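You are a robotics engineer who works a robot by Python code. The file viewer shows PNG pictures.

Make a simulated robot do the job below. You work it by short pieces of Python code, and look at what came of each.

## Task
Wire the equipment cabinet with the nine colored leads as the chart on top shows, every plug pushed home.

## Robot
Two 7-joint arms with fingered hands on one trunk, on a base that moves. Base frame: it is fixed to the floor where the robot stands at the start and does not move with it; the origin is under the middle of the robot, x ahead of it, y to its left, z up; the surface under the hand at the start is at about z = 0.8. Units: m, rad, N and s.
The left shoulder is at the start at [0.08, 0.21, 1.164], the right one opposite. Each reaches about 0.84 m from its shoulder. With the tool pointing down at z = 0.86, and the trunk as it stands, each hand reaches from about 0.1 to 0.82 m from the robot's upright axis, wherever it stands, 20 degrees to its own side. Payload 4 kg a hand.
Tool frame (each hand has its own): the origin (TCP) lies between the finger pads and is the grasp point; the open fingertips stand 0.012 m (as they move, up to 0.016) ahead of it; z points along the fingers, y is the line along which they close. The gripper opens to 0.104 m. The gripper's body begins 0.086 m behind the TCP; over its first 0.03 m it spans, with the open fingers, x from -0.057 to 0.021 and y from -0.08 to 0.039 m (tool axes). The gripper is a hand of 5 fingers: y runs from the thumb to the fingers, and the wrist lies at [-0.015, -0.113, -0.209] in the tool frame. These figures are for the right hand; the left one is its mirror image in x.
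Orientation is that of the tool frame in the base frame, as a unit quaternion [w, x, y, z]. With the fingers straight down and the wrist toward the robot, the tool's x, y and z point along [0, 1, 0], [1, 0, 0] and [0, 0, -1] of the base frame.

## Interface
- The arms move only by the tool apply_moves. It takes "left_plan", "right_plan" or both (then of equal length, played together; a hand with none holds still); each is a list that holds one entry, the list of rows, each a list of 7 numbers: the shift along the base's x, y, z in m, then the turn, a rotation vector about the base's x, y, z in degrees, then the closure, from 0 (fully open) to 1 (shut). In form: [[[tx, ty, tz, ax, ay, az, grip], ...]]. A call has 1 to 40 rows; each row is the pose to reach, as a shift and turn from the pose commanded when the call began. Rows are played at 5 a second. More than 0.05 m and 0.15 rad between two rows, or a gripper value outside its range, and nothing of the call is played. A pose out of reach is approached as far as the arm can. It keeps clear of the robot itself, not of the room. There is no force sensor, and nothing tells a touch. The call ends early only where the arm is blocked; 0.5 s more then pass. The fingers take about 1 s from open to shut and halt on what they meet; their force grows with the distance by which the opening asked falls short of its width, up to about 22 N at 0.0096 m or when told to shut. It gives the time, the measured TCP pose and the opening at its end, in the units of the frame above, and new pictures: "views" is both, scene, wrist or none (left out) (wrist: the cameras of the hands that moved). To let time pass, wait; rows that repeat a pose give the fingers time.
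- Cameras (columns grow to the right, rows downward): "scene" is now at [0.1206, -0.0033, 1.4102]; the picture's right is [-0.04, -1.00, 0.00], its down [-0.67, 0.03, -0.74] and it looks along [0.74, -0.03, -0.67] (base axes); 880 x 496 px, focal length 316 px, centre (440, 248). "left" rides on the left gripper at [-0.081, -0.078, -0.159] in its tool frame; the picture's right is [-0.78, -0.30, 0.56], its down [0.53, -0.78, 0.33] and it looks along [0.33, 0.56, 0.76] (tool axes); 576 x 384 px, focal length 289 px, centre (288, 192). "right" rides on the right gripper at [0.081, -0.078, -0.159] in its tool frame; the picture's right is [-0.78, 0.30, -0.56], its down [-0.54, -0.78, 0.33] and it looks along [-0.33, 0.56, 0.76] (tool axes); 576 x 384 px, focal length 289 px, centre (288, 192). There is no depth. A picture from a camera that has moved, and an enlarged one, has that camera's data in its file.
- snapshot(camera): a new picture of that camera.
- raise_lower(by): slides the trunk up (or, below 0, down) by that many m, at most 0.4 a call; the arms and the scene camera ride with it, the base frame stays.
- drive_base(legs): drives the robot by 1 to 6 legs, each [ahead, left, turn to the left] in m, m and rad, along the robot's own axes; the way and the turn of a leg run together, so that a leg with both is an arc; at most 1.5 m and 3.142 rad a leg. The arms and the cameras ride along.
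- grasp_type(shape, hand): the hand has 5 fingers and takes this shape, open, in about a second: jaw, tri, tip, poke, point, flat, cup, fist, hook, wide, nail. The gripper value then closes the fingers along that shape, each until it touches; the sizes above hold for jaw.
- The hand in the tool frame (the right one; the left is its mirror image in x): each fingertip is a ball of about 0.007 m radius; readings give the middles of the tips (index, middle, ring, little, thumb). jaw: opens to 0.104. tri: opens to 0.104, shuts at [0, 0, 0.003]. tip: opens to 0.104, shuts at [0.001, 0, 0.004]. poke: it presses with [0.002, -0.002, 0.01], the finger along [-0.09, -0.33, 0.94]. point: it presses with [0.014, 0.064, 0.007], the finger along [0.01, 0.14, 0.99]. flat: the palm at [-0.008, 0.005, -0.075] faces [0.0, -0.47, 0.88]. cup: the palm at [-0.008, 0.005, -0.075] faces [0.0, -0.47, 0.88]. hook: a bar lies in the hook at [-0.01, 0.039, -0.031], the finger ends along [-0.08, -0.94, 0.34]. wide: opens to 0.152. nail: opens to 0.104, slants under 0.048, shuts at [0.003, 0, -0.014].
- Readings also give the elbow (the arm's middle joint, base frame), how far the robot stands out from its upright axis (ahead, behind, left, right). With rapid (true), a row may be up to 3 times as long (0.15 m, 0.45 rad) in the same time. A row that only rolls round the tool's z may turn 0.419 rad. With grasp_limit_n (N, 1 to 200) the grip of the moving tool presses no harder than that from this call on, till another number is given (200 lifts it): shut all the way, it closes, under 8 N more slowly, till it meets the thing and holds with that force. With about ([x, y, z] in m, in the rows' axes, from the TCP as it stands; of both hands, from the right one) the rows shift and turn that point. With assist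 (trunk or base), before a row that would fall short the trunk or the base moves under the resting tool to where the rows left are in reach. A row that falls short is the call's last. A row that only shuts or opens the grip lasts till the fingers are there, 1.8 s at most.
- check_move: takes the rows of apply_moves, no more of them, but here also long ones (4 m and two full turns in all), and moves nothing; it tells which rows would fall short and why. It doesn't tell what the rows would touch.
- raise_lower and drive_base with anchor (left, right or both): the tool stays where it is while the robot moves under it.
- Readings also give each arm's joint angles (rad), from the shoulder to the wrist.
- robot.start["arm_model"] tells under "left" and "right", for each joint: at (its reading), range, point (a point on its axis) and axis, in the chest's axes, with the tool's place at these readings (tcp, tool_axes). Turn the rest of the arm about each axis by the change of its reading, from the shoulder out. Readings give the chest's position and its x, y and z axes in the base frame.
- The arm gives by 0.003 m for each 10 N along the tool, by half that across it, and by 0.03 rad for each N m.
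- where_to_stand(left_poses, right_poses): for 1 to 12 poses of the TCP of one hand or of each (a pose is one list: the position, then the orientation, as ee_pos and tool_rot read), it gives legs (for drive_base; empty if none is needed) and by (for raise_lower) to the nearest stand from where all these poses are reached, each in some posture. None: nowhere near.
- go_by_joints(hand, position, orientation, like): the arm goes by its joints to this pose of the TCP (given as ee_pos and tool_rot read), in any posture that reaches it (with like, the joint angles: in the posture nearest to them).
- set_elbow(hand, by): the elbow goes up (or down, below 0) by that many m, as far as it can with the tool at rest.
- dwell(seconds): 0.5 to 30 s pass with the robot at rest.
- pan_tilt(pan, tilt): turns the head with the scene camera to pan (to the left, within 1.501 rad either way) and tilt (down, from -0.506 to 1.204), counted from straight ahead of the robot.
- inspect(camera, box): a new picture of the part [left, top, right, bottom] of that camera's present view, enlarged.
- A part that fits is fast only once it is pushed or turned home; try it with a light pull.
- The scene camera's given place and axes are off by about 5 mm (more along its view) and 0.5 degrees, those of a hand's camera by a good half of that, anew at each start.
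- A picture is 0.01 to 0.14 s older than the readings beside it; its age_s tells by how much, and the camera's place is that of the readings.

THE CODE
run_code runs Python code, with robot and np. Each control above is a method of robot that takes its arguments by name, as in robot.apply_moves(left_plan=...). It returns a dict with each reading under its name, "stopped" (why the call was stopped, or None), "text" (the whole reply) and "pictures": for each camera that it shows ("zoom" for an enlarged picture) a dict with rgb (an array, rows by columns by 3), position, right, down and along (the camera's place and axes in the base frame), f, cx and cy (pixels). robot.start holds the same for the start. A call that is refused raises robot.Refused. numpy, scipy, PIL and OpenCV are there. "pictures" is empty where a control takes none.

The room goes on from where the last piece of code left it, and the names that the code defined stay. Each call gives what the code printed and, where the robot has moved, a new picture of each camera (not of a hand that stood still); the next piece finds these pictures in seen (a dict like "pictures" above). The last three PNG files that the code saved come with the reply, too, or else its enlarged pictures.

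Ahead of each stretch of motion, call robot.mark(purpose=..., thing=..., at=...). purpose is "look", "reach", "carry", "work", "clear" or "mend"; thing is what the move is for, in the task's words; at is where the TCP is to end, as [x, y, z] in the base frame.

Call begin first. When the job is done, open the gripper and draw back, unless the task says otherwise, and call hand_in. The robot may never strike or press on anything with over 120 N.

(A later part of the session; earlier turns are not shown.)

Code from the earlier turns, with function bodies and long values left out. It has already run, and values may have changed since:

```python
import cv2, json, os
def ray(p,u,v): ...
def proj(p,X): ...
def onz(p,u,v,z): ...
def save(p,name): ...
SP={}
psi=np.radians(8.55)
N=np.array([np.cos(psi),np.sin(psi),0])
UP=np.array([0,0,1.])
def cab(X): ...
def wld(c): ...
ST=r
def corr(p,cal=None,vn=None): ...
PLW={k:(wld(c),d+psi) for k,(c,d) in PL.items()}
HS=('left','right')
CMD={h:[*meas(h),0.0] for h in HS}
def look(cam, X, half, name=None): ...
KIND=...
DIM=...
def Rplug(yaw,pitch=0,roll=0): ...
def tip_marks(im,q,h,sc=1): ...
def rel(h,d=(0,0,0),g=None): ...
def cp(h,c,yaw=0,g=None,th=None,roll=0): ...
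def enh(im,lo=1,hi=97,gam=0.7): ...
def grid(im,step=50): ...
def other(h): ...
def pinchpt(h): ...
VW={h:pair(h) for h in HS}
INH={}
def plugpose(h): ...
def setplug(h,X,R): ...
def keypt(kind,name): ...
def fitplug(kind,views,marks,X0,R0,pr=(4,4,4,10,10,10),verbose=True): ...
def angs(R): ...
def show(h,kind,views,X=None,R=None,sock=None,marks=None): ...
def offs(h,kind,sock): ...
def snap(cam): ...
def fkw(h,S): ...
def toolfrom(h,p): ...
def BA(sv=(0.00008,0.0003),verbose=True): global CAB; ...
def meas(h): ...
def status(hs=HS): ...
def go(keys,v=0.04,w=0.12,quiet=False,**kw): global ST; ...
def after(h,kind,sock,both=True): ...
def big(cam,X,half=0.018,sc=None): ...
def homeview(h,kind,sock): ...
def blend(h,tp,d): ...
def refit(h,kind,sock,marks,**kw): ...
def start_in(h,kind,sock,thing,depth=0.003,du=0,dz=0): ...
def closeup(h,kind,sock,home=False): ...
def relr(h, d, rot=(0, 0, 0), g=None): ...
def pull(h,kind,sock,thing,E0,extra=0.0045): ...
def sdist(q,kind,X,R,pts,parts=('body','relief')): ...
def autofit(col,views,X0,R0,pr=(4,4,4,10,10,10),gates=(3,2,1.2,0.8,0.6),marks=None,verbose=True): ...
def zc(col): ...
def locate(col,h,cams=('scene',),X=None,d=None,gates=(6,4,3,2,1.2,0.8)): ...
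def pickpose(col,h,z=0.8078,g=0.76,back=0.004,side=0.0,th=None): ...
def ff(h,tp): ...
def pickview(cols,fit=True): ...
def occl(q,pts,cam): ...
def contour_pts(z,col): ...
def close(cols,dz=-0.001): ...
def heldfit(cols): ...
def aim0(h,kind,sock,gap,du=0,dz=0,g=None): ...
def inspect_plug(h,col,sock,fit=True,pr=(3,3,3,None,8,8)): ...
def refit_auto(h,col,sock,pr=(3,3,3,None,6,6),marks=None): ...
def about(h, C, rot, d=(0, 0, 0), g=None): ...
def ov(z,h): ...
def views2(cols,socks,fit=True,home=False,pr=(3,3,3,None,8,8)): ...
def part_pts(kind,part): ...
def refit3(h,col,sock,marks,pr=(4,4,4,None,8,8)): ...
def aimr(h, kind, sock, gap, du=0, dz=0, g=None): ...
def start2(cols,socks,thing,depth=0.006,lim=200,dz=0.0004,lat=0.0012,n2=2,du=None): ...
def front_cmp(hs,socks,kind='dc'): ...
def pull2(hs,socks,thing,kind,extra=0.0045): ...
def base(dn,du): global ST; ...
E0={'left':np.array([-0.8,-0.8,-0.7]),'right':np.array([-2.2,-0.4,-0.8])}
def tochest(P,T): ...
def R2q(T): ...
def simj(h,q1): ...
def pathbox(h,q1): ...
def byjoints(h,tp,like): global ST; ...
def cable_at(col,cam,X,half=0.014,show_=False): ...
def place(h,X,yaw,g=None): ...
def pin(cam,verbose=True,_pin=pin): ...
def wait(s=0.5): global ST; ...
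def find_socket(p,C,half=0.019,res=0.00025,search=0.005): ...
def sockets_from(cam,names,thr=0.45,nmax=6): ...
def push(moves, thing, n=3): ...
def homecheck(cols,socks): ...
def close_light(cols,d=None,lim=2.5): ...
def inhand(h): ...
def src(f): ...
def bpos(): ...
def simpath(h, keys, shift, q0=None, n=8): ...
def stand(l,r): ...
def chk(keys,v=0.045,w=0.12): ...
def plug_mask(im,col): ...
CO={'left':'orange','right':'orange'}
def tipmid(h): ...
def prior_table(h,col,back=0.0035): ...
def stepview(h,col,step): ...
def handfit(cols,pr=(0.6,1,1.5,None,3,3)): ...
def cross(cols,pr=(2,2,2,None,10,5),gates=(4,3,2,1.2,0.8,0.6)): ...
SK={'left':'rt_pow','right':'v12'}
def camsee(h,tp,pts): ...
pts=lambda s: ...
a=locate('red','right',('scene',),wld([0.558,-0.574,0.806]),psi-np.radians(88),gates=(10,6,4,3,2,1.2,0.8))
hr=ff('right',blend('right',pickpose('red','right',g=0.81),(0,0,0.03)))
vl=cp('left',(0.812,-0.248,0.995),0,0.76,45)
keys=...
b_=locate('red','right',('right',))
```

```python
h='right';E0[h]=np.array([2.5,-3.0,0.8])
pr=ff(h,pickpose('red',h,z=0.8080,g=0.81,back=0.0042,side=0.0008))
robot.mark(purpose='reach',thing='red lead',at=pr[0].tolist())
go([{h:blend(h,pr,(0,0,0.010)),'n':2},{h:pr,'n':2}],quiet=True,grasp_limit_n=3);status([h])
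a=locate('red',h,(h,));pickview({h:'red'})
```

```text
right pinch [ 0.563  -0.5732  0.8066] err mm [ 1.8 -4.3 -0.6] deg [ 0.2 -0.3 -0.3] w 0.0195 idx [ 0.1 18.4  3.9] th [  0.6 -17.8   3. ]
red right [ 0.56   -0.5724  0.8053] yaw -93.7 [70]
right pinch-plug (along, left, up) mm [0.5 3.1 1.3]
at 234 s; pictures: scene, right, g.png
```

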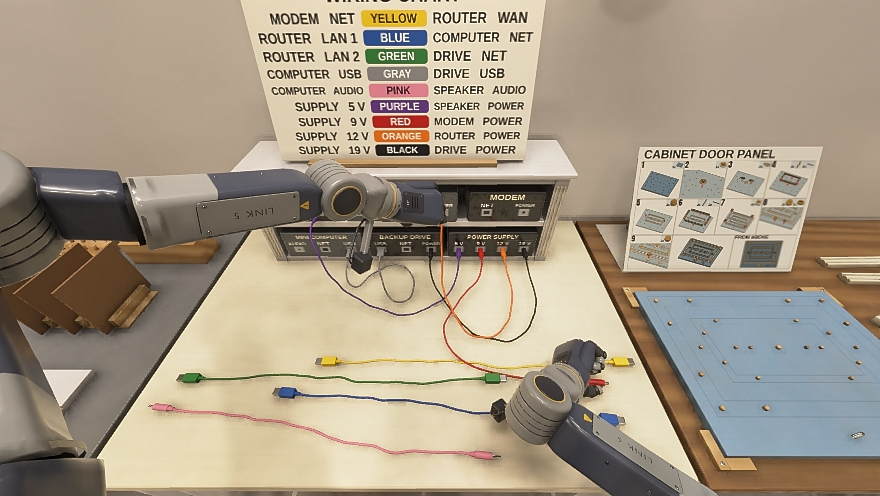

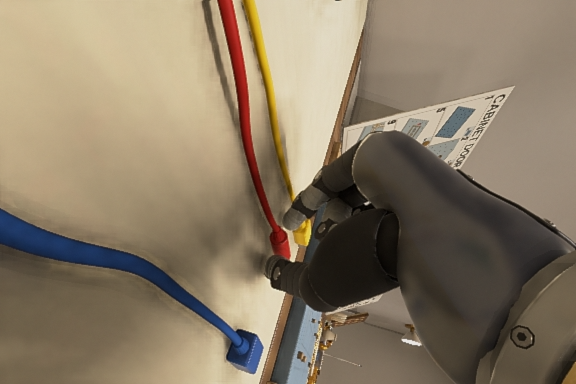

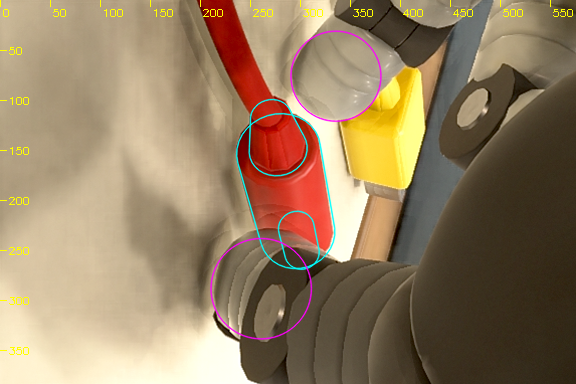

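```python
pin('scene');Xs=wld([0.5605,-0.5748,0.8058]);z=big('scene',Xs,0.035);im=show(h,'dc',[z],Xs,Rplug(psi-np.radians(94.6)));tip_marks(im,corr(z),h)
z2=big(h,Xs,0.028);X,R,m=autofit('red',[z2],PLW['red',h][0],Rplug(PLW['red',h][1]),pr=(5,5,5,0.1,0.3,0.5));print(cab(X),angs(R),R.T@(X-pinchpt(h))*1e3)
save(np.hstack([im,show(h,'dc',[z2],X,R,marks=m)]),'g.png')
```

```text
pin scene102 5 [0.1 0.  0.3 0.  0.5 0.3] rms 0.13
red fit [ 4.   2.1 -1.3  0.   0.  -0. ] n [73] sd [1.8 0.9 0.5 0.1 0.3 0.5]
[ 0.5618 -0.5766  0.8041] [-93.7  -0.    0. ] [ 3.484  -0.9467 -2.5595]
at 234 s; pictures: g.png
```

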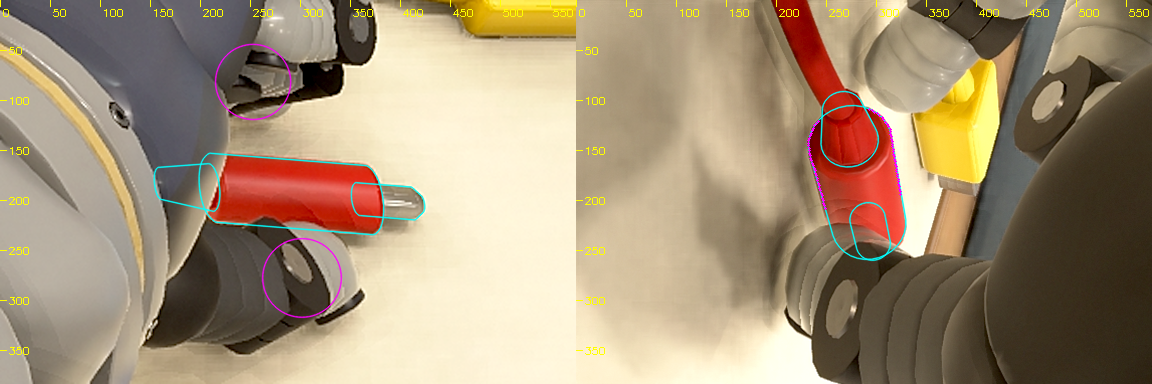

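```python
CO={h:'red'};SK={h:'md_pow'}
PLW['red',h]=(wld([0.5618,-0.5758,0.8058]),psi-np.radians(94))
close_light(CO,{h:(0,0.0015,0.0)},lim=3);inhand(h);print(cab(plugpose(h)[0]),angs(plugpose(h)[1]))
for u_ in(-0.53,-0.55,-0.57): cable_at('yellow','right',wld([0.595,u_,0]),half=0.01)
```

```text
right pinch [ 0.5633 -0.5708  0.808 ] err mm [ 2.1 -3.4  0.8] deg [ 0.1 -0.3 -0.3] w 0.0053 idx [ 0.8 11.7  4.8] th [ -0.6 -12.2   2.7]
red fit [-0.1  0.2  0.6 -0.   0.3 -0.2] n [74] sd [0.9 0.6 0.4 0.1 1.3 1.8]
right in hand [ 3.9  0.2 -2.4]
right behind centre 3.9  above pinch line -2.4  toward index 0.2  rel tilt 50.2
[ 0.5632 -0.5746  0.8056] [-94.2  -0.3  -0. ]
yellow right cord at [ 0.5951 -0.53    0.802 ] yaw 97.7
yellow right cord at [ 0.5977 -0.5497  0.802 ] yaw 97.0
yellow right cord at [ 0.6003 -0.5693  0.802 ] yaw 97.9
at 235 s; pictures: scene, right, g.png
```

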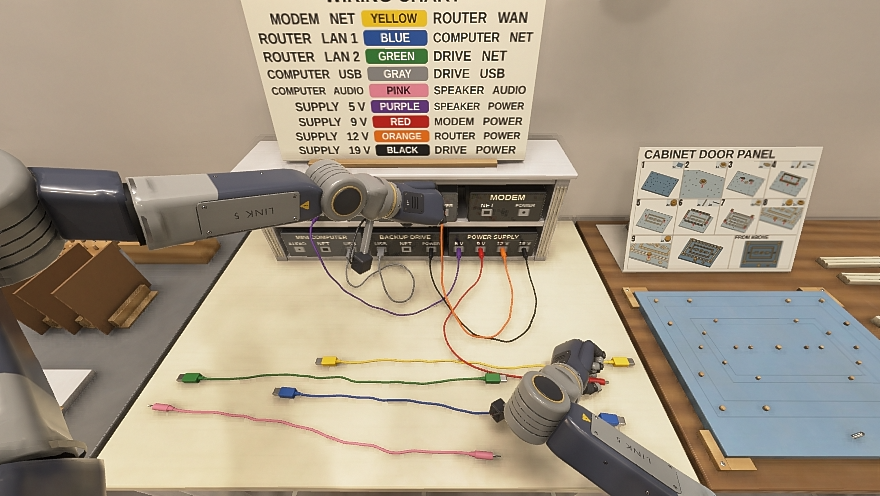

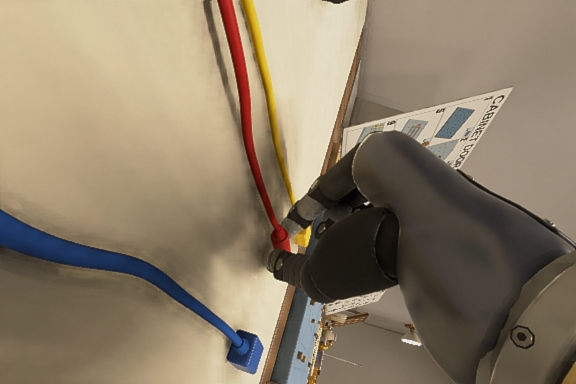

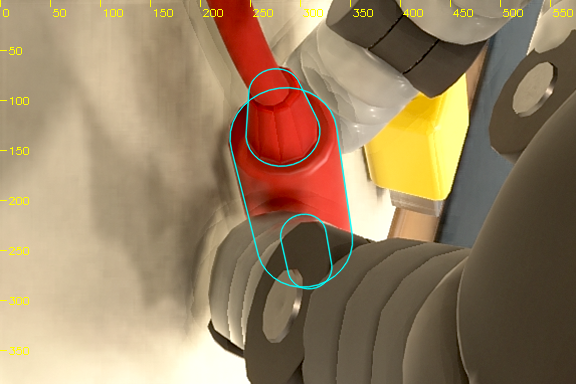

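```python
robot.mark(purpose='carry',thing='red lead',at=rel(h,(0.0365,0.01,0))[0].tolist())
go([{h:rel(h,(0.004,0.001,0.011)),'n':1.5},{h:rel(h,(0.0355,0.0098,0.0085)),'n':1.5},{h:rel(h,(0.0365,0.01,0.0002)),'n':3}])
X,R=plugpose(h);setplug(h,X+0.002*UP,R)
pin('scene');save(stepview(h,'red','yellow'),'g.png')
```

```text
right pinch [ 0.6014 -0.5604  0.8091] err mm [ 3.7 -3.1  1.7] deg [ 0.  -0.3 -0.1] w 0.0043 idx [ 0.8 10.   5.4] th [ -0.6 -12.2   2.7]
pin scene104 5 [0.1 0.  0.3 0.1 0.5 0.2] rms 0.08
red fit [ 0.1  0.3 -0.5  0.  -1.5  0.7] n [53] sd [0.6 0.4 0.3 0.1 1.4 1.7]
right [ 0.6016 -0.5644  0.8082] [-93.2   1.2  -0. ] pinch [ 0.6014 -0.5604  0.8091]
right behind centre 4.0  above pinch line -1.0  toward index 0.4  rel tilt 48.7
yellow right cord at [ 0.5953 -0.5308  0.802 ] yaw 99.1
yellow right cord at [ 0.5973 -0.545   0.802 ] yaw 96.0
yellow right cord at [ 0.5981 -0.5596  0.802 ] yaw 91.9
yellow scene cord at [ 0.6007 -0.5892  0.802 ] yaw 103.7
yellow scene cord at [ 0.6028 -0.6042  0.802 ] yaw 93.0
at 236 s; pictures: scene, right, g.png
```

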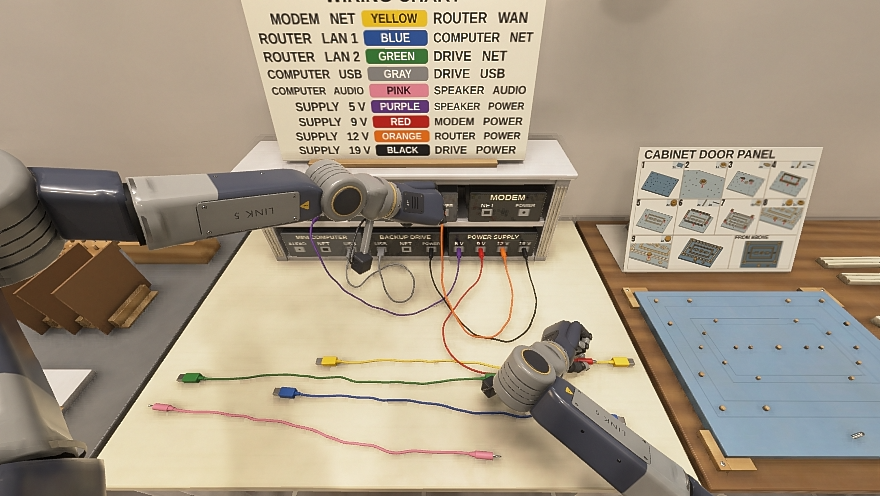

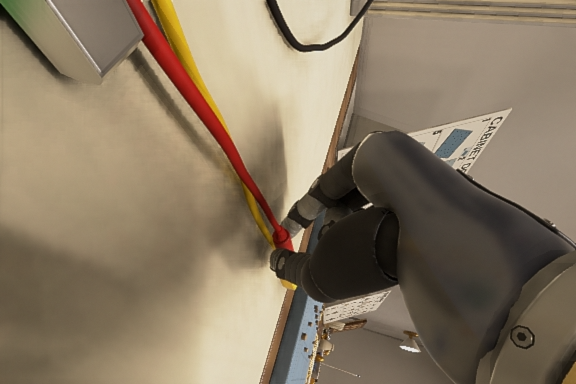

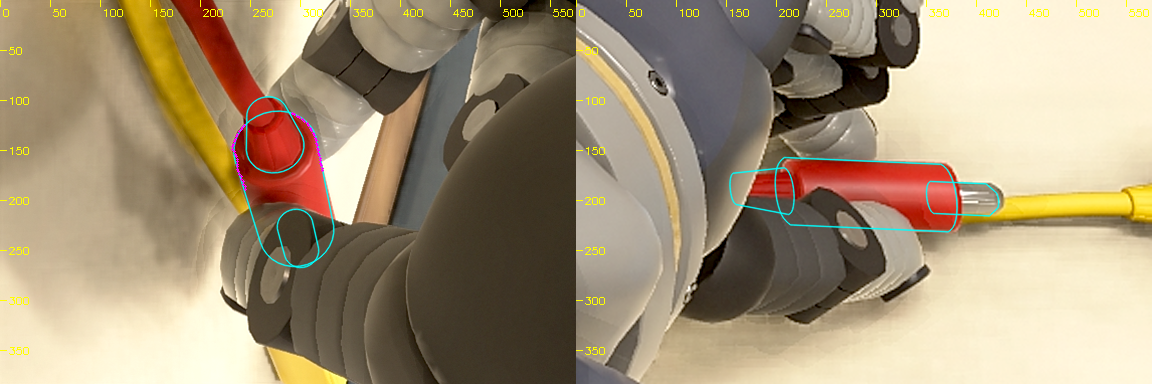

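```python
x_,R_=INH[h];INH[h]=(x_+CMD[h][1].T@np.array([0,0,0.0003]),R_)
E0[h]=np.array([2.5,-3.5,0.3])
tr=aimr(h,'dc','md_pow',0.007,dz=0.0004)
keys=[{h:rel(h,(-0.0003,0,-0.0013)),'n':2},{h:rel(h,(0.003,0.002,0.03)),'n':2},{h:cp(h,(0.68,-0.525,0.925),-48,None,48)},{h:blend(h,tr,(-0.04,-0.002,0.001))},{h:tr,'n':2}]
print(chk(keys),simpath(h,[k[h] for k in keys],(0,0)))
robot.mark(purpose='carry',thing='red lead',at=tr[0].tolist())
go(keys,v=0.04,quiet=True,grasp_limit_n=6);print(ST[h+'_joint angles'])
views2(CO,SK);inhand(h)
```

```text
OK (array([ 0.84,  1.24, -1.3 ,  1.32,  1.6 , -0.79, -1.59]), np.float64(0.0), np.float64(0.93))
[0.824, 1.194, -1.229, 1.309, 1.546, -0.843, -1.593]
right pinch [ 0.854  -0.4764  0.9573] err mm [ 4.9 -6.1 -2.6] deg [ 0.   0.  -0.3] w 0.0043 idx [ 1.1 10.   4.9] th [  0.3 -13.1   2.8]
red fit [-0.3 -0.2 -2.9 -0.  -2.5 -0.6] n [91, 93] sd [0.2 0.2 0.1 0.1 0.5 0.9]
right end-socket mm [-4.9 -3.2 -4.4] angles [-0.9  2.5 -0.3]
in hand [ 3.7  0.2 -3.6]
clock 241.3
right behind centre 3.5  above pinch line -3.8  toward index 0.2  rel tilt 46.2
at 241 s; pictures: scene, right, g.png
```

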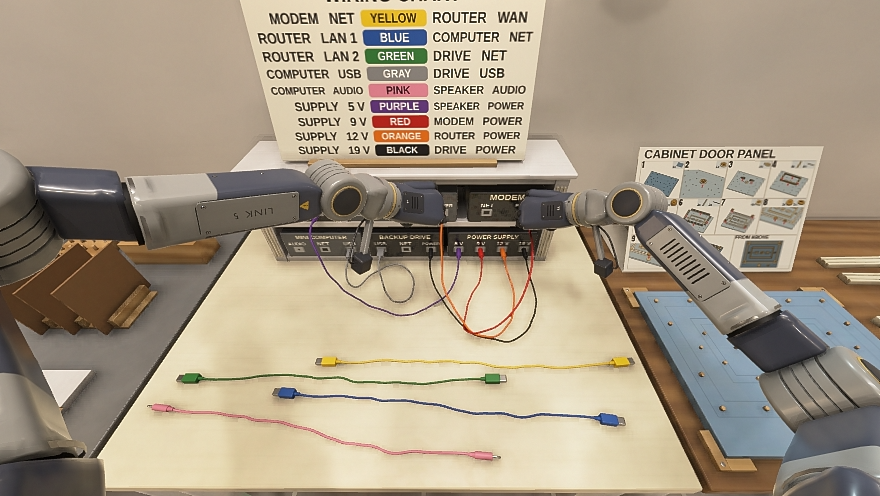

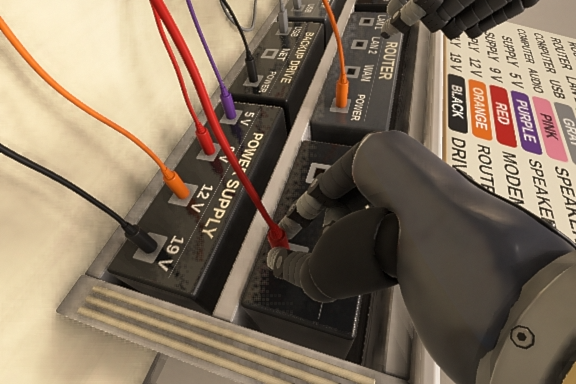

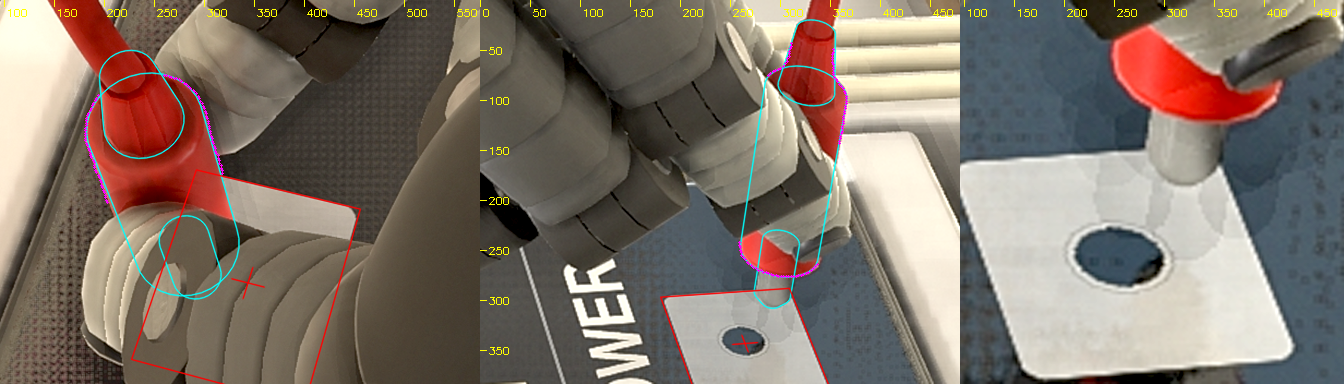

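```python
start2(CO,SK,'red lead',depth=0.012,lat=0.003,dz=0.0008,lim=12)
for c in HS: pin(c,False)
status([h])
def sockfit(h,col,sock,depth=0.005,pitch=5):
    kind=KIND[col];D=DIM[kind];R0=Rplug(psi,np.radians(pitch));X0=SP[sock]+0.0004*UP-R0[:,0]*(D['L']/2+D['tl']-depth)
    VW[h]=[big(h,X0,0.024),big(other(h),X0,0.028)]
    X,R,m=autofit(col,VW[h],X0,R0,pr=(4,3,3,5 if 'h' in D else 0.1,8,8),gates=(5,3,2,1.2,0.8,0.6))
    setplug(h,X,R);offs(h,kind,sock);inhand(h);print(cab(X));save(show(h,kind,VW[h],X,R,sock=sock,marks=m),'g.png');return X,R
X,R=sockfit(h,'red','md_pow')
```

```text
right pinch [ 0.8701 -0.4761  0.9648] err mm [ 3.9 -5.5 -1.5] deg [ 0.1 -0.  -0.4] w 0.0 idx [2.  2.6 3.2] th [-0.9 -8.1  3.3]
red fit [0. 0. 0. 0. 0. 0.] n [0, 0] sd [4.  3.  3.  0.1 8.  8. ]
right end-socket mm [5.  0.  0.8] angles [ 0.  5. -0.]
right behind centre -3.0  above pinch line -6.6  toward index 2.7  rel tilt 41.3
[ 0.8677 -0.4734  0.958 ]
at 253 s; pictures: scene, right, g.png
```

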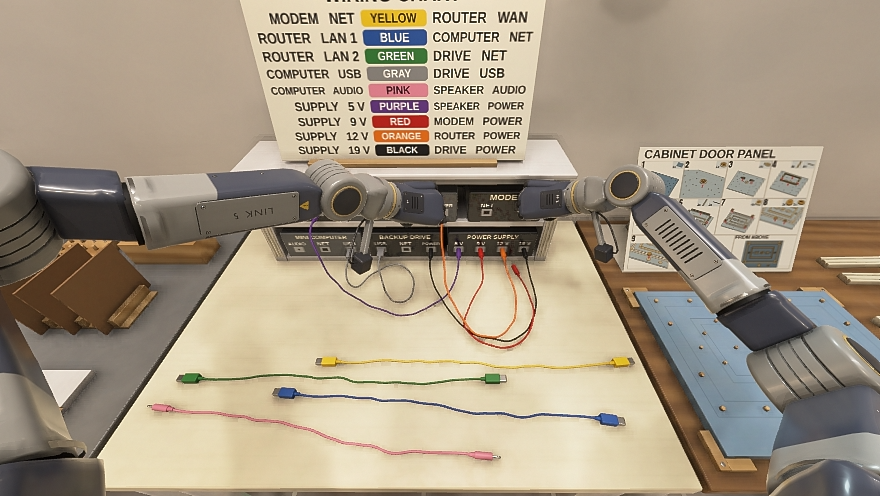

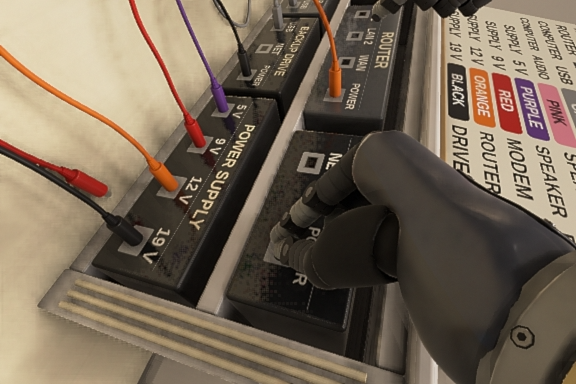

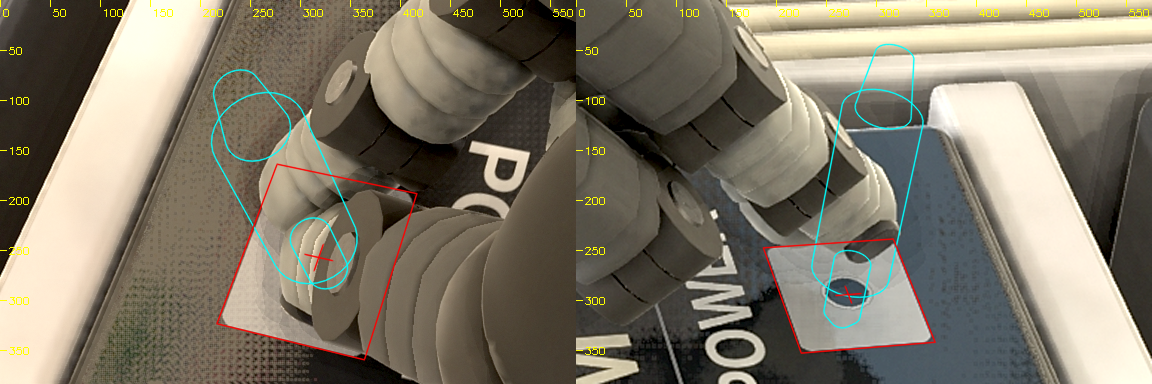

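```python
pin('scene')
z=big('scene',wld([0.76,-0.44,0.81]),0.13);z2=big('right',wld([0.80,-0.46,0.81]),0.07);z3=big('left',wld([0.78,-0.46,0.81]),0.09)
f_=lambda v: cv2.resize(enh(v['rgb']),(int(v['rgb'].shape[1]*384/v['rgb'].shape[0]),384))
save(enh(z['rgb']),'a.png');save(np.hstack([f_(z2),f_(z3)]),'g.png')
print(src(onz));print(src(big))
```

```text
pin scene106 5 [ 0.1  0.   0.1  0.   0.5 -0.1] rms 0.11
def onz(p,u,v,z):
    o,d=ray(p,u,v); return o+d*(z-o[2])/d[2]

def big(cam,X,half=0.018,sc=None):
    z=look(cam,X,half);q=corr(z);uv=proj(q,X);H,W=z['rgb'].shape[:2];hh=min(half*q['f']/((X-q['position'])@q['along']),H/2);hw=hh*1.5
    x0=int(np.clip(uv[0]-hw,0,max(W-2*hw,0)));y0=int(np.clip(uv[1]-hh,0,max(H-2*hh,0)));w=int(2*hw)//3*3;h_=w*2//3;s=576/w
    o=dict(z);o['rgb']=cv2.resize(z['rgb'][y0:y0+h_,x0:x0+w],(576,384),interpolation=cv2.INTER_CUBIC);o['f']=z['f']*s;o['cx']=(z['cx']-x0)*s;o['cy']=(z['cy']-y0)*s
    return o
at 253 s; pictures: a.png, g.png
```

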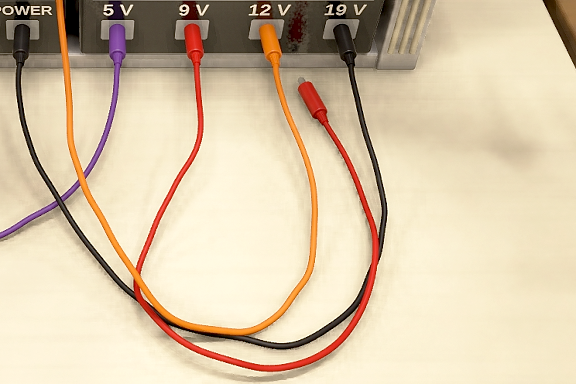

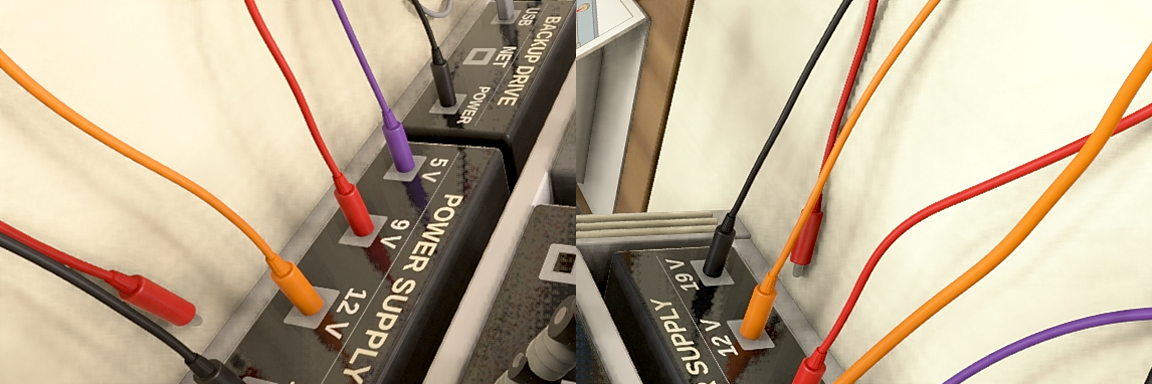

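```python
q=corr(z);X0=onz(q,313,102,0.8058);X1=onz(q,302,80,0.8058);d0=np.arctan2((X1-X0)[1],(X1-X0)[0]);print(cab(X0),np.degrees(d0-psi))
a=locate('red','right',('scene','right','left'),X0,d0)
save(a,'g.png')
# strands: triangulate by intersecting scene rays with left-camera masks
def strand(col,px,cam2,X2,half=0.12):
    zz=look(cam2,X2,half);q2=corr(zz);m=plug_mask(zz['rgb'],col);dt=cv2.distanceTransform(m.astype(np.uint8),cv2.DIST_L2,3);out=[]
    for (u_,v_) in px:
        zs=np.arange(0.800,0.87,0.0005);P=np.array([onz(q,u_,v_,zz_) for zz_ in zs]);uv=np.array([proj(q2,p) for p in P]).round().astype(int)
        ok=(uv[:,0]>=0)&(uv[:,0]<m.shape[1])&(uv[:,1]>=0)&(uv[:,1]<m.shape[0]);s=np.where(ok,dt[uv[:,1].clip(0,m.shape[0]-1),uv[:,0].clip(0,m.shape[1]-1)],0)
        i=np.argmax(s);out.append(cab(P[i]));print(col,cab(P[i]),s[i].round(1))
    return np.array(out)
so=strand('orange',[(279,85),(290,115),(303,150),(314,190),(315,230),(306,275)],'right',wld([0.77,-0.45,0.82]))
sb=strand('black',[(354,85),(361,115),(370,150),(381,190),(382,230)],'left',wld([0.78,-0.5,0.82]))
```

```text
[ 0.847  -0.4723  0.8058] 11.169399254534571
red right [ 0.8492 -0.4723  0.8053] yaw 13.6 [171, 198, 142]
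orange [ 0.8312 -0.4402  0.8405] 2.7
orange [ 0.8064 -0.4447  0.8365] 2.7
orange [ 0.7838 -0.4516  0.826 ] 3.3
orange [ 0.7565 -0.4559  0.817 ] 3.7
orange [ 0.7363 -0.4558  0.8   ] 0.0
orange [ 0.7011 -0.444   0.8   ] 0.0
black [ 0.8321 -0.4934  0.8395] 2.3
black [ 0.8091 -0.4948  0.8335] 2.7
black [ 0.7834 -0.4971  0.8265] 2.7
black [ 0.7561 -0.5005  0.8175] 2.7
black [ 0.7364 -0.5004  0.8   ] 0.0
at 253 s; pictures: g.png
```

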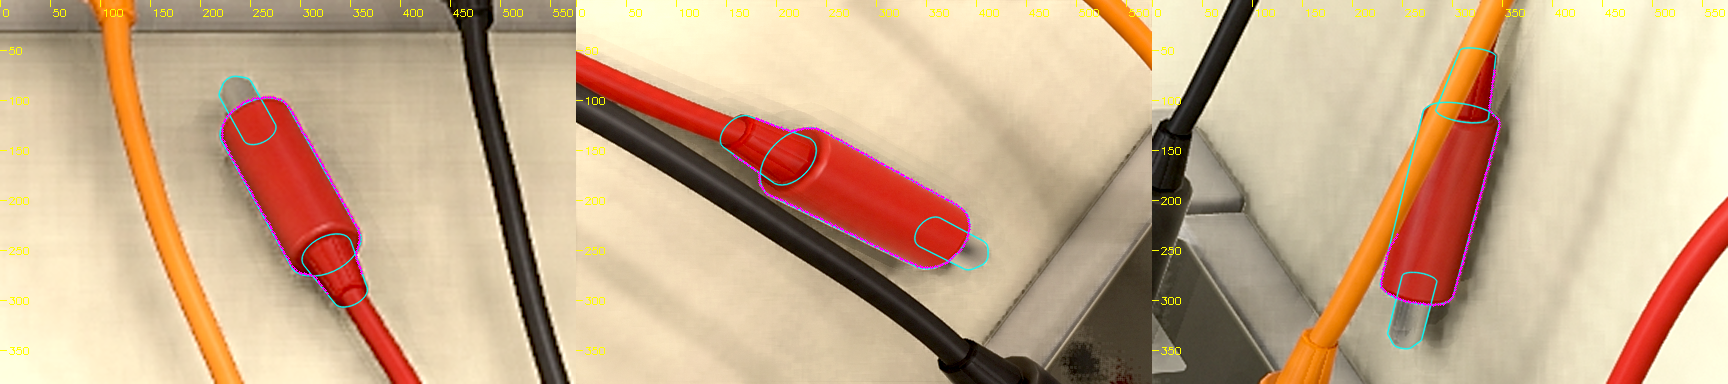

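```python
h='right';E0[h]=np.array([3.5,-5.0,-1.0])
hv=ff(h,cp(h,(0.797,-0.471,0.856),15,0.83,52))
keys=[{h:rel(h,(-0.035,0,-0.01),0.88),'n':1.5},{h:hv}]
print(chk(keys),simpath(h,[k[h] for k in keys],(0,0)))
robot.mark(purpose='mend',thing='red lead',at=hv[0].tolist())
go(keys,v=0.035,quiet=True,grasp_limit_n=3);print(ST[h+'_joint angles'])
for c in HS: pin(c)
status([h]);a=locate('red',h,('right',))
z=big('left',wld([0.82,-0.46,0.84]),0.06);save(np.hstack([a,enh(z['rgb'])]),'g.png')
```

```text
OK (array([ 0.94,  0.91, -1.25,  1.28,  1.72, -0.97, -2.21]), np.float64(0.0), np.float64(0.8))
[0.958, 0.92, -1.272, 1.283, 1.744, -0.951, -2.21]
pin left107 6 [-0.  -0.3  1.1  0.3 -0.4 -0.6] rms 0.17
pin right107 6 [-0.9  1.3  0.3 -1.7 -0.5  0.7] rms 0.21
right pinch [ 0.7962 -0.4712  0.8556] err mm [ 2.7 -5.2 -1.4] deg [ 0.1  0.  -0.4] w 0.0183 idx [-0.1 14.9  4.3] th [  0.3 -17.1   2.9]
red right [ 0.8481 -0.4728  0.8058] yaw 14.3 [122]
at 255 s; pictures: scene, right, g.png
```

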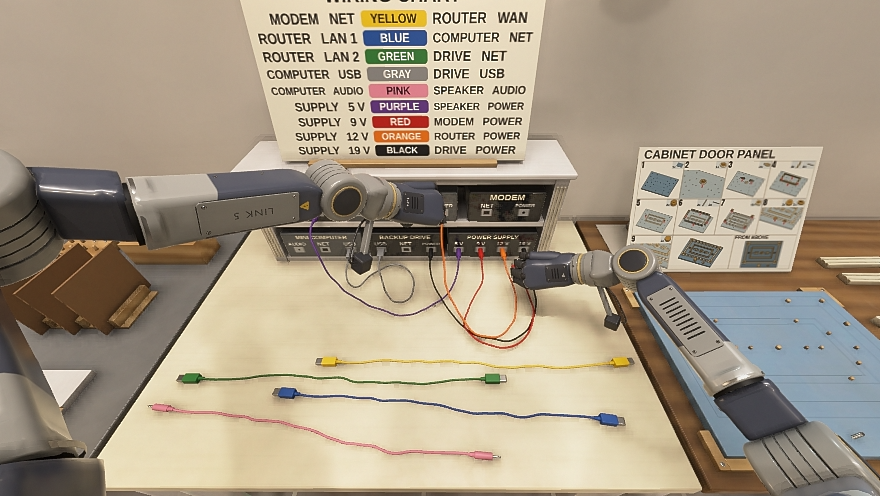

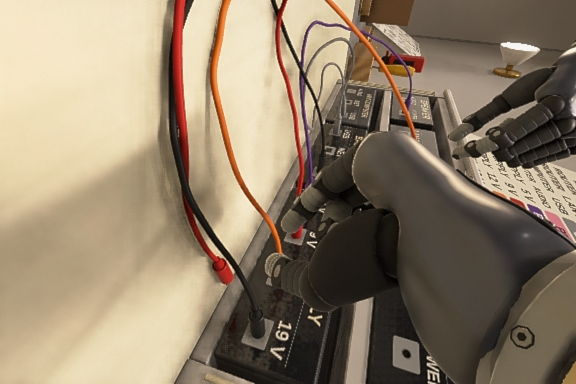

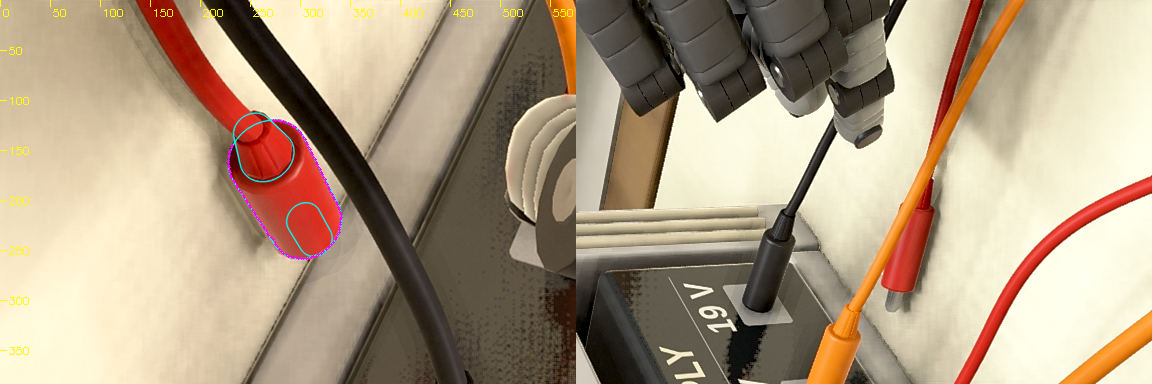

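```python
q=corr(z);P,T=meas(h)
pk=pickpose('red',h,z=0.8078,g=0.83,back=0.003,th=52)
for nm,xp,(u_,v_) in(('idx tip',0.0,(860,125)),('mid',-0.0125,(800,70)),('ring',-0.029,(722,92)),('little',-0.046,(652,88))):
    o,d=ray(q,u_-576,v_);o=T.T@(o-P);d=T.T@d;Y=o+d*(xp-o[0])/d[0];W=pk[0]+pk[1]@Y;print(nm,Y*1e3,cab(W),'to relief end',np.linalg.norm(W-(SP['v12']-0.039*N))*1e3)
save(np.zeros((2,2,3),np.uint8),'g.png')
```

```text
idx tip [ 0.     14.3938  7.1235] [ 0.8448 -0.4588  0.8053] to relief end 42.81146971449873
mid [-12.5     25.3516 -24.1721] [ 0.8257 -0.4524  0.8344] to relief end 26.575106299374838
ring [-29.       8.1522 -25.1625] [ 0.839  -0.4667  0.848 ] to relief end 29.707978767590014
little [-46.      12.3043 -41.012 ] [ 0.836  -0.4632  0.8711] to relief end 39.02106680990449
at 255 s; pictures: none, as the robot has not moved
```

```python
E0[h]=np.array([2.8,-5.0,-1.0])
pr=ff(h,pickpose('red',h,z=0.8078,g=0.83,back=0.003,th=52));pr=blend(h,pr,(0,0.0008,0))
robot.mark(purpose='mend',thing='red lead',at=pr[0].tolist())
go([{h:blend(h,pr,(-0.022,0.001,0.02)),'n':2},{h:blend(h,pr,(-0.006,-0.001,0.006)),'n':1.5},{h:pr,'n':1.5}],quiet=True)
pin(h);status([h]);X,d=PLW['red',h];VW[h]=[big(h,X,0.028),big('left',X,0.035)]
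X,R,m=autofit('red',VW[h][:1],X,Rplug(d),pr=(3,3,1,0.1,0.3,3));print(cab(X),angs(R),R.T@(X-pinchpt(h))*1e3);PLW['red',h]=(X,np.arctan2(R[1,0],R[0,0]))
save(show(h,'dc',VW[h],X,R),'g.png')
```

```text
pin right108 4 [-1.7  0.7 -0.3  0.1 -0.3  0.8] rms 0.28
right pinch [ 0.8444 -0.4724  0.8076] err mm [ 2.  -4.7 -1.2] deg [-0.   0.1 -0.3] w 0.0175 idx [-0.1 14.9  4.3] th [  0.3 -14.4   3. ]
red fit [ 1.3  0.5 -0.5 -0.   0.  -0.3] n [57] sd [1.6 0.9 0.4 0.1 0.3 2.1]
[ 0.8493 -0.472   0.8053] [14. -0. -0.] [ 4.8446 -0.7099 -2.3315]
at 256 s; pictures: scene, right, g.png
```

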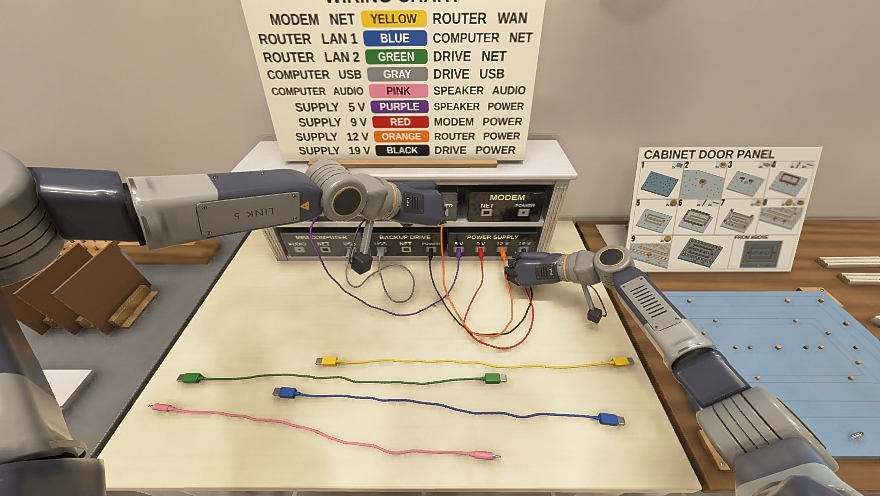

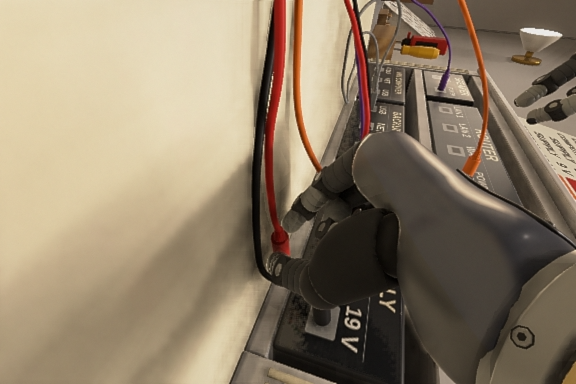

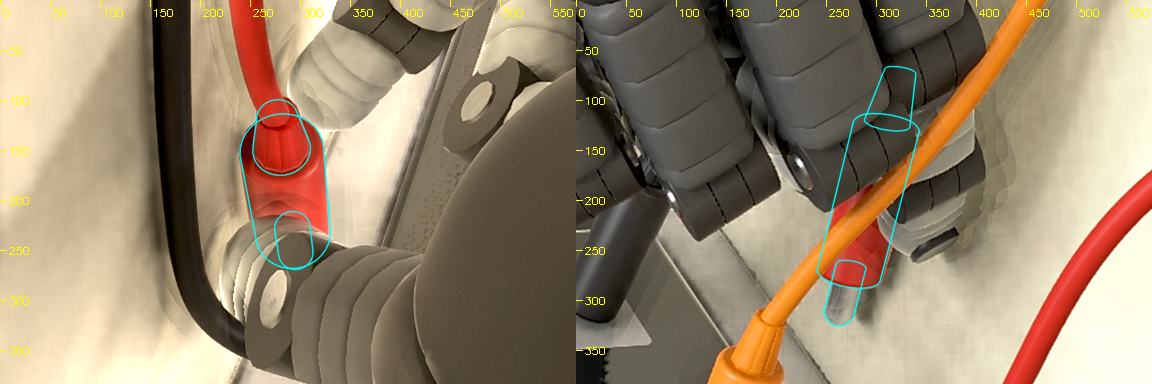

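```python
robot.mark(purpose='mend',thing='red lead',at=CMD[h][0].tolist())
close_light(CO,{h:(0.0017,0.0003,0.0)},lim=3);inhand(h);print(cab(plugpose(h)[0]),angs(plugpose(h)[1]),ST['clock'])
```

```text
right pinch [ 0.8467 -0.4728  0.8071] err mm [ 2.5 -5.4 -1.7] deg [ 0.1  0.2 -0.3] w 0.0103 idx [ 0.9 11.7  3.6] th [  0.8 -11.1   3.2]
red fit [-0.4  2.1  1.   0.   0.2 -0.5] n [70] sd [0.9 0.6 0.3 0.1 1.3 1.8]
right in hand [ 3.6  2.1 -2. ]
right behind centre 3.6  above pinch line -2.0  toward index 2.1  rel tilt 52.0
[ 0.8497 -0.4699  0.8051] [13.5 -0.2 -0. ] 257.4
at 257 s; pictures: scene, right, g.png
```

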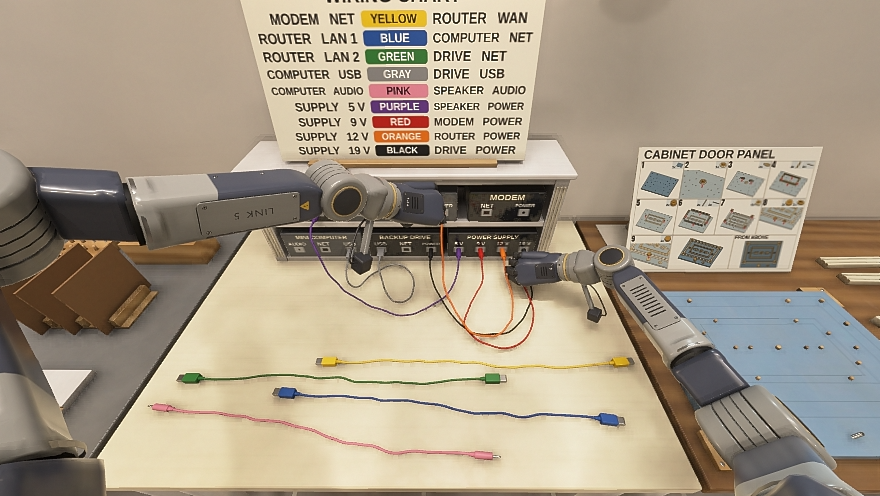

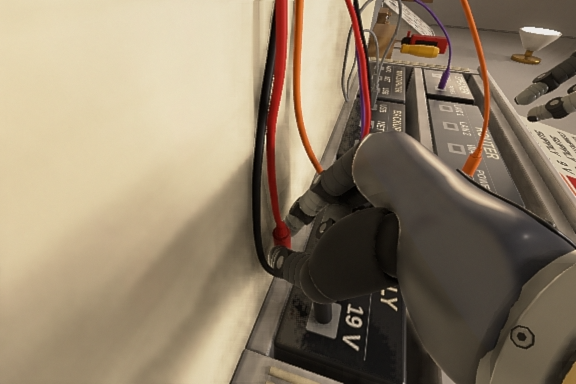

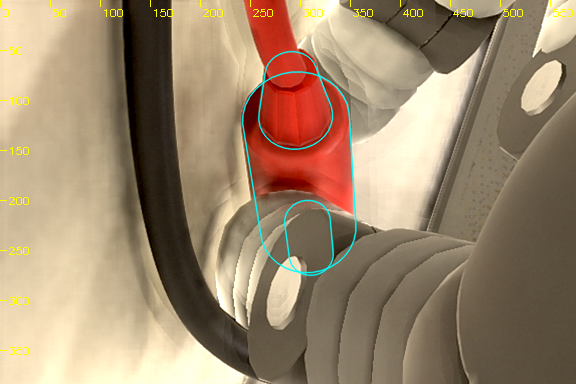

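```python
E0[h]=np.array([2.8,-5.0,-1.0])
ts=place(h,wld([0.8585,cab(SP['v19'])[1],0.8605]),psi)
keys=[{h:rel(h,(-0.022,0.0,0.02)),'n':2},{h:rel(h,(-0.026,0.0,0.048)),'n':1.5},{h:blend(h,ts,(-0.008,0.004,0.004)),'n':1.5},{h:ts,'n':1}]
robot.mark(purpose='mend',thing='red lead',at=ts[0].tolist())
go(keys,quiet=True)
for c in HS: pin(c,False)
status([h]);X,R=plugpose(h);VW[h]=[big(h,X,0.024),big('left',X,0.03)]
X,R,m=autofit('red',VW[h],X,R,pr=(2,2,2,0.1,4,3));setplug(h,X,R);inhand(h);print(cab(X-SP['v19'])*1e3,angs(R),ST['clock'])
save(np.vstack([show(h,'dc',VW[h],marks=m),show(h,'dc',VW[h],SP['v19']+0.0003*UP-0.0143*N,Rplug(psi))]),'g.png')
```

```text
right pinch [ 0.8554 -0.496   0.8628] err mm [ 3.3 -5.3 -0.7] deg [ 0.   0.2 -0.2] w 0.0092 idx [ 0.5 11.3  3.8] th [  0.8 -11.1   3.2]
red fit [ 0.3 -0.6 -0.   0.  -3.  -1. ] n [64, 56] sd [0.3 0.2 0.2 0.1 0.7 1.6]
right behind centre 3.7  above pinch line -2.3  toward index 1.6  rel tilt 49.0
[-26.4061  -0.9255  17.8405] [-1.3  2.8  0.1] 259.3
at 259 s; pictures: scene, right, g.png
```

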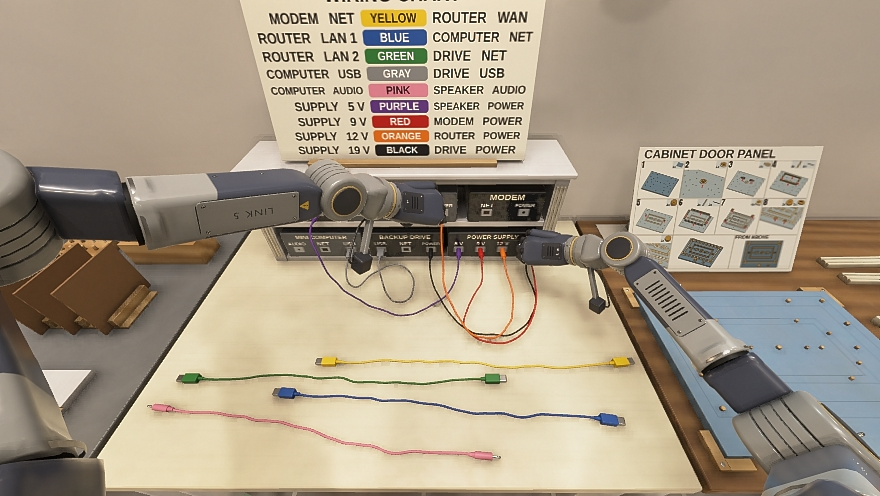

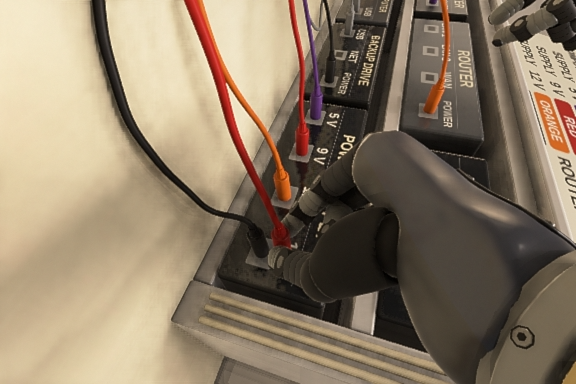

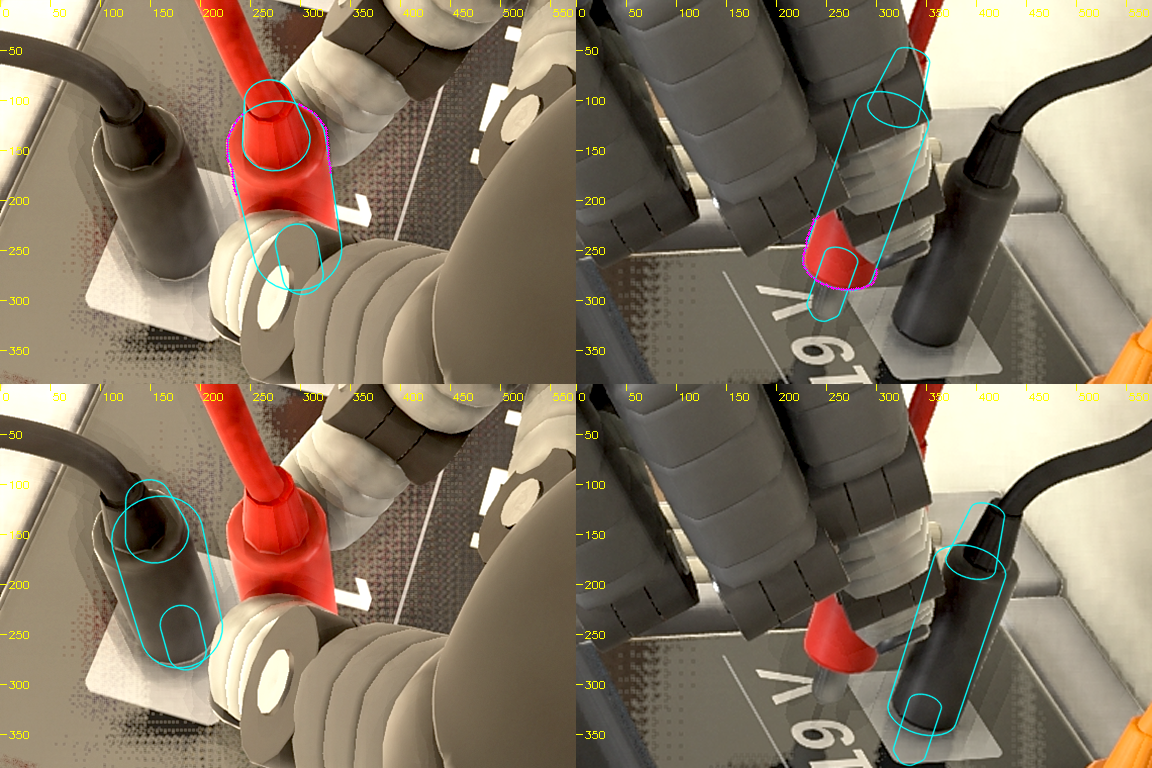

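```python
Xb=SP['v19']+0.0003*UP-0.0143*N
vb=[big('right',Xb-0.003*N-0.002*UP,0.02),big('left',Xb-0.003*N-0.002*UP,0.024),big('scene',Xb-0.003*N,0.024)]
save(np.hstack([grid(enh(v['rgb'])) for v in vb[:2]]),'a.png')
save(np.hstack([show(h,'dc',[v],Xb,Rplug(psi),sock='v19') for v in vb[:2]]),'g.png')
```

```text
at 259 s; pictures: a.png, g.png
```

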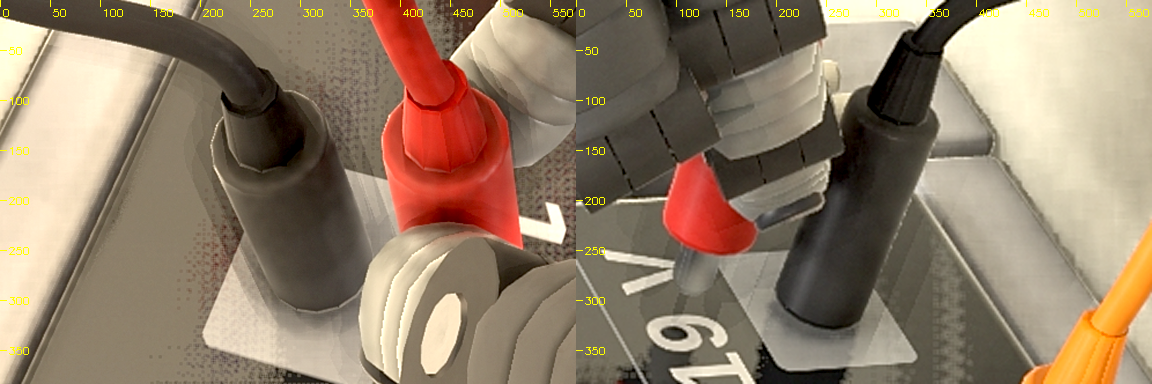

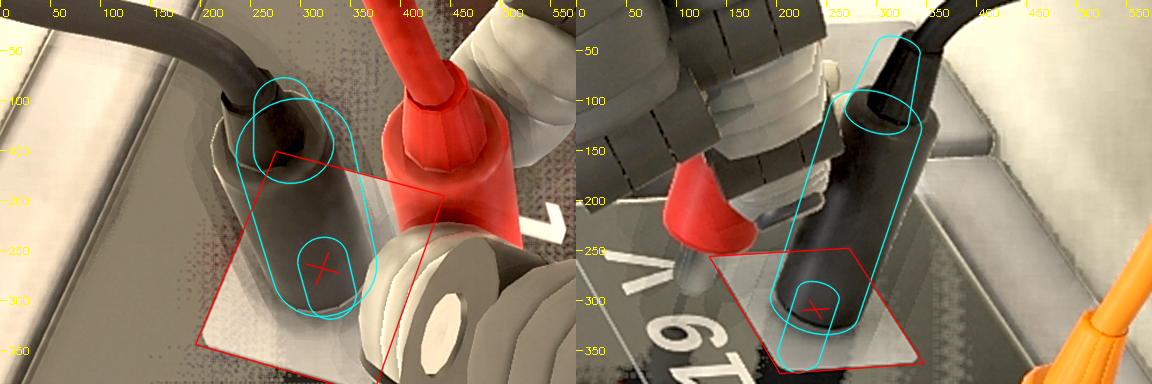

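```python
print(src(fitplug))
mk=[{'body':[(211,150),(217,180),(234,215),(262,275),(290,305),(320,311),(345,302),(362,250),(349,195),(336,140),(318,102)]},
    {'body':[(u_-576,v_) for u_,v_ in[(938,128),(921,165),(897,225),(871,290),(850,324),(825,327),(795,318),(777,293),(792,250),(845,105)]]}]
Xk,Rk=fitplug('dc',vb[:2],mk,Xb,Rplug(psi),pr=(4,4,4,0.1,8,8));print(cab(Xk+Rk@keypt('dc','front')-SP['v19'])*1e3,angs(Rk))
save(show(h,'dc',vb[:2],Xk,Rk,marks=mk),'g.png')
```

```text
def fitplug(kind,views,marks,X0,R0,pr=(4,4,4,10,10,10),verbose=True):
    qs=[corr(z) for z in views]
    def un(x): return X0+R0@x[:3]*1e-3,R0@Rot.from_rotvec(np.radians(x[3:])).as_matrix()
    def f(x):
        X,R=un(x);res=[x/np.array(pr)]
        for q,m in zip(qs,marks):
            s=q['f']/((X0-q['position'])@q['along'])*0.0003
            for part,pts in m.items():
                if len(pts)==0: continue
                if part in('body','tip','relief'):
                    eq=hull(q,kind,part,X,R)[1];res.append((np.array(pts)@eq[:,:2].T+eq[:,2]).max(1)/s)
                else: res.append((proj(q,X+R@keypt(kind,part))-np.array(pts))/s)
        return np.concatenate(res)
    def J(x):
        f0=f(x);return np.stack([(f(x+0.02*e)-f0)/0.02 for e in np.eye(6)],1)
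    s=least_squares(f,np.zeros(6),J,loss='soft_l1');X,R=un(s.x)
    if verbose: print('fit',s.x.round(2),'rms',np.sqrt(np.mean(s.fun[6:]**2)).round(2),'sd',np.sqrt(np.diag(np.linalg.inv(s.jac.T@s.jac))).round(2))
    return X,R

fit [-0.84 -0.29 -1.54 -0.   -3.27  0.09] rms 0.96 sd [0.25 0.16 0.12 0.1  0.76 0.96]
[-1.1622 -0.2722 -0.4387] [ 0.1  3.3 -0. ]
at 259 s; pictures: g.png
```

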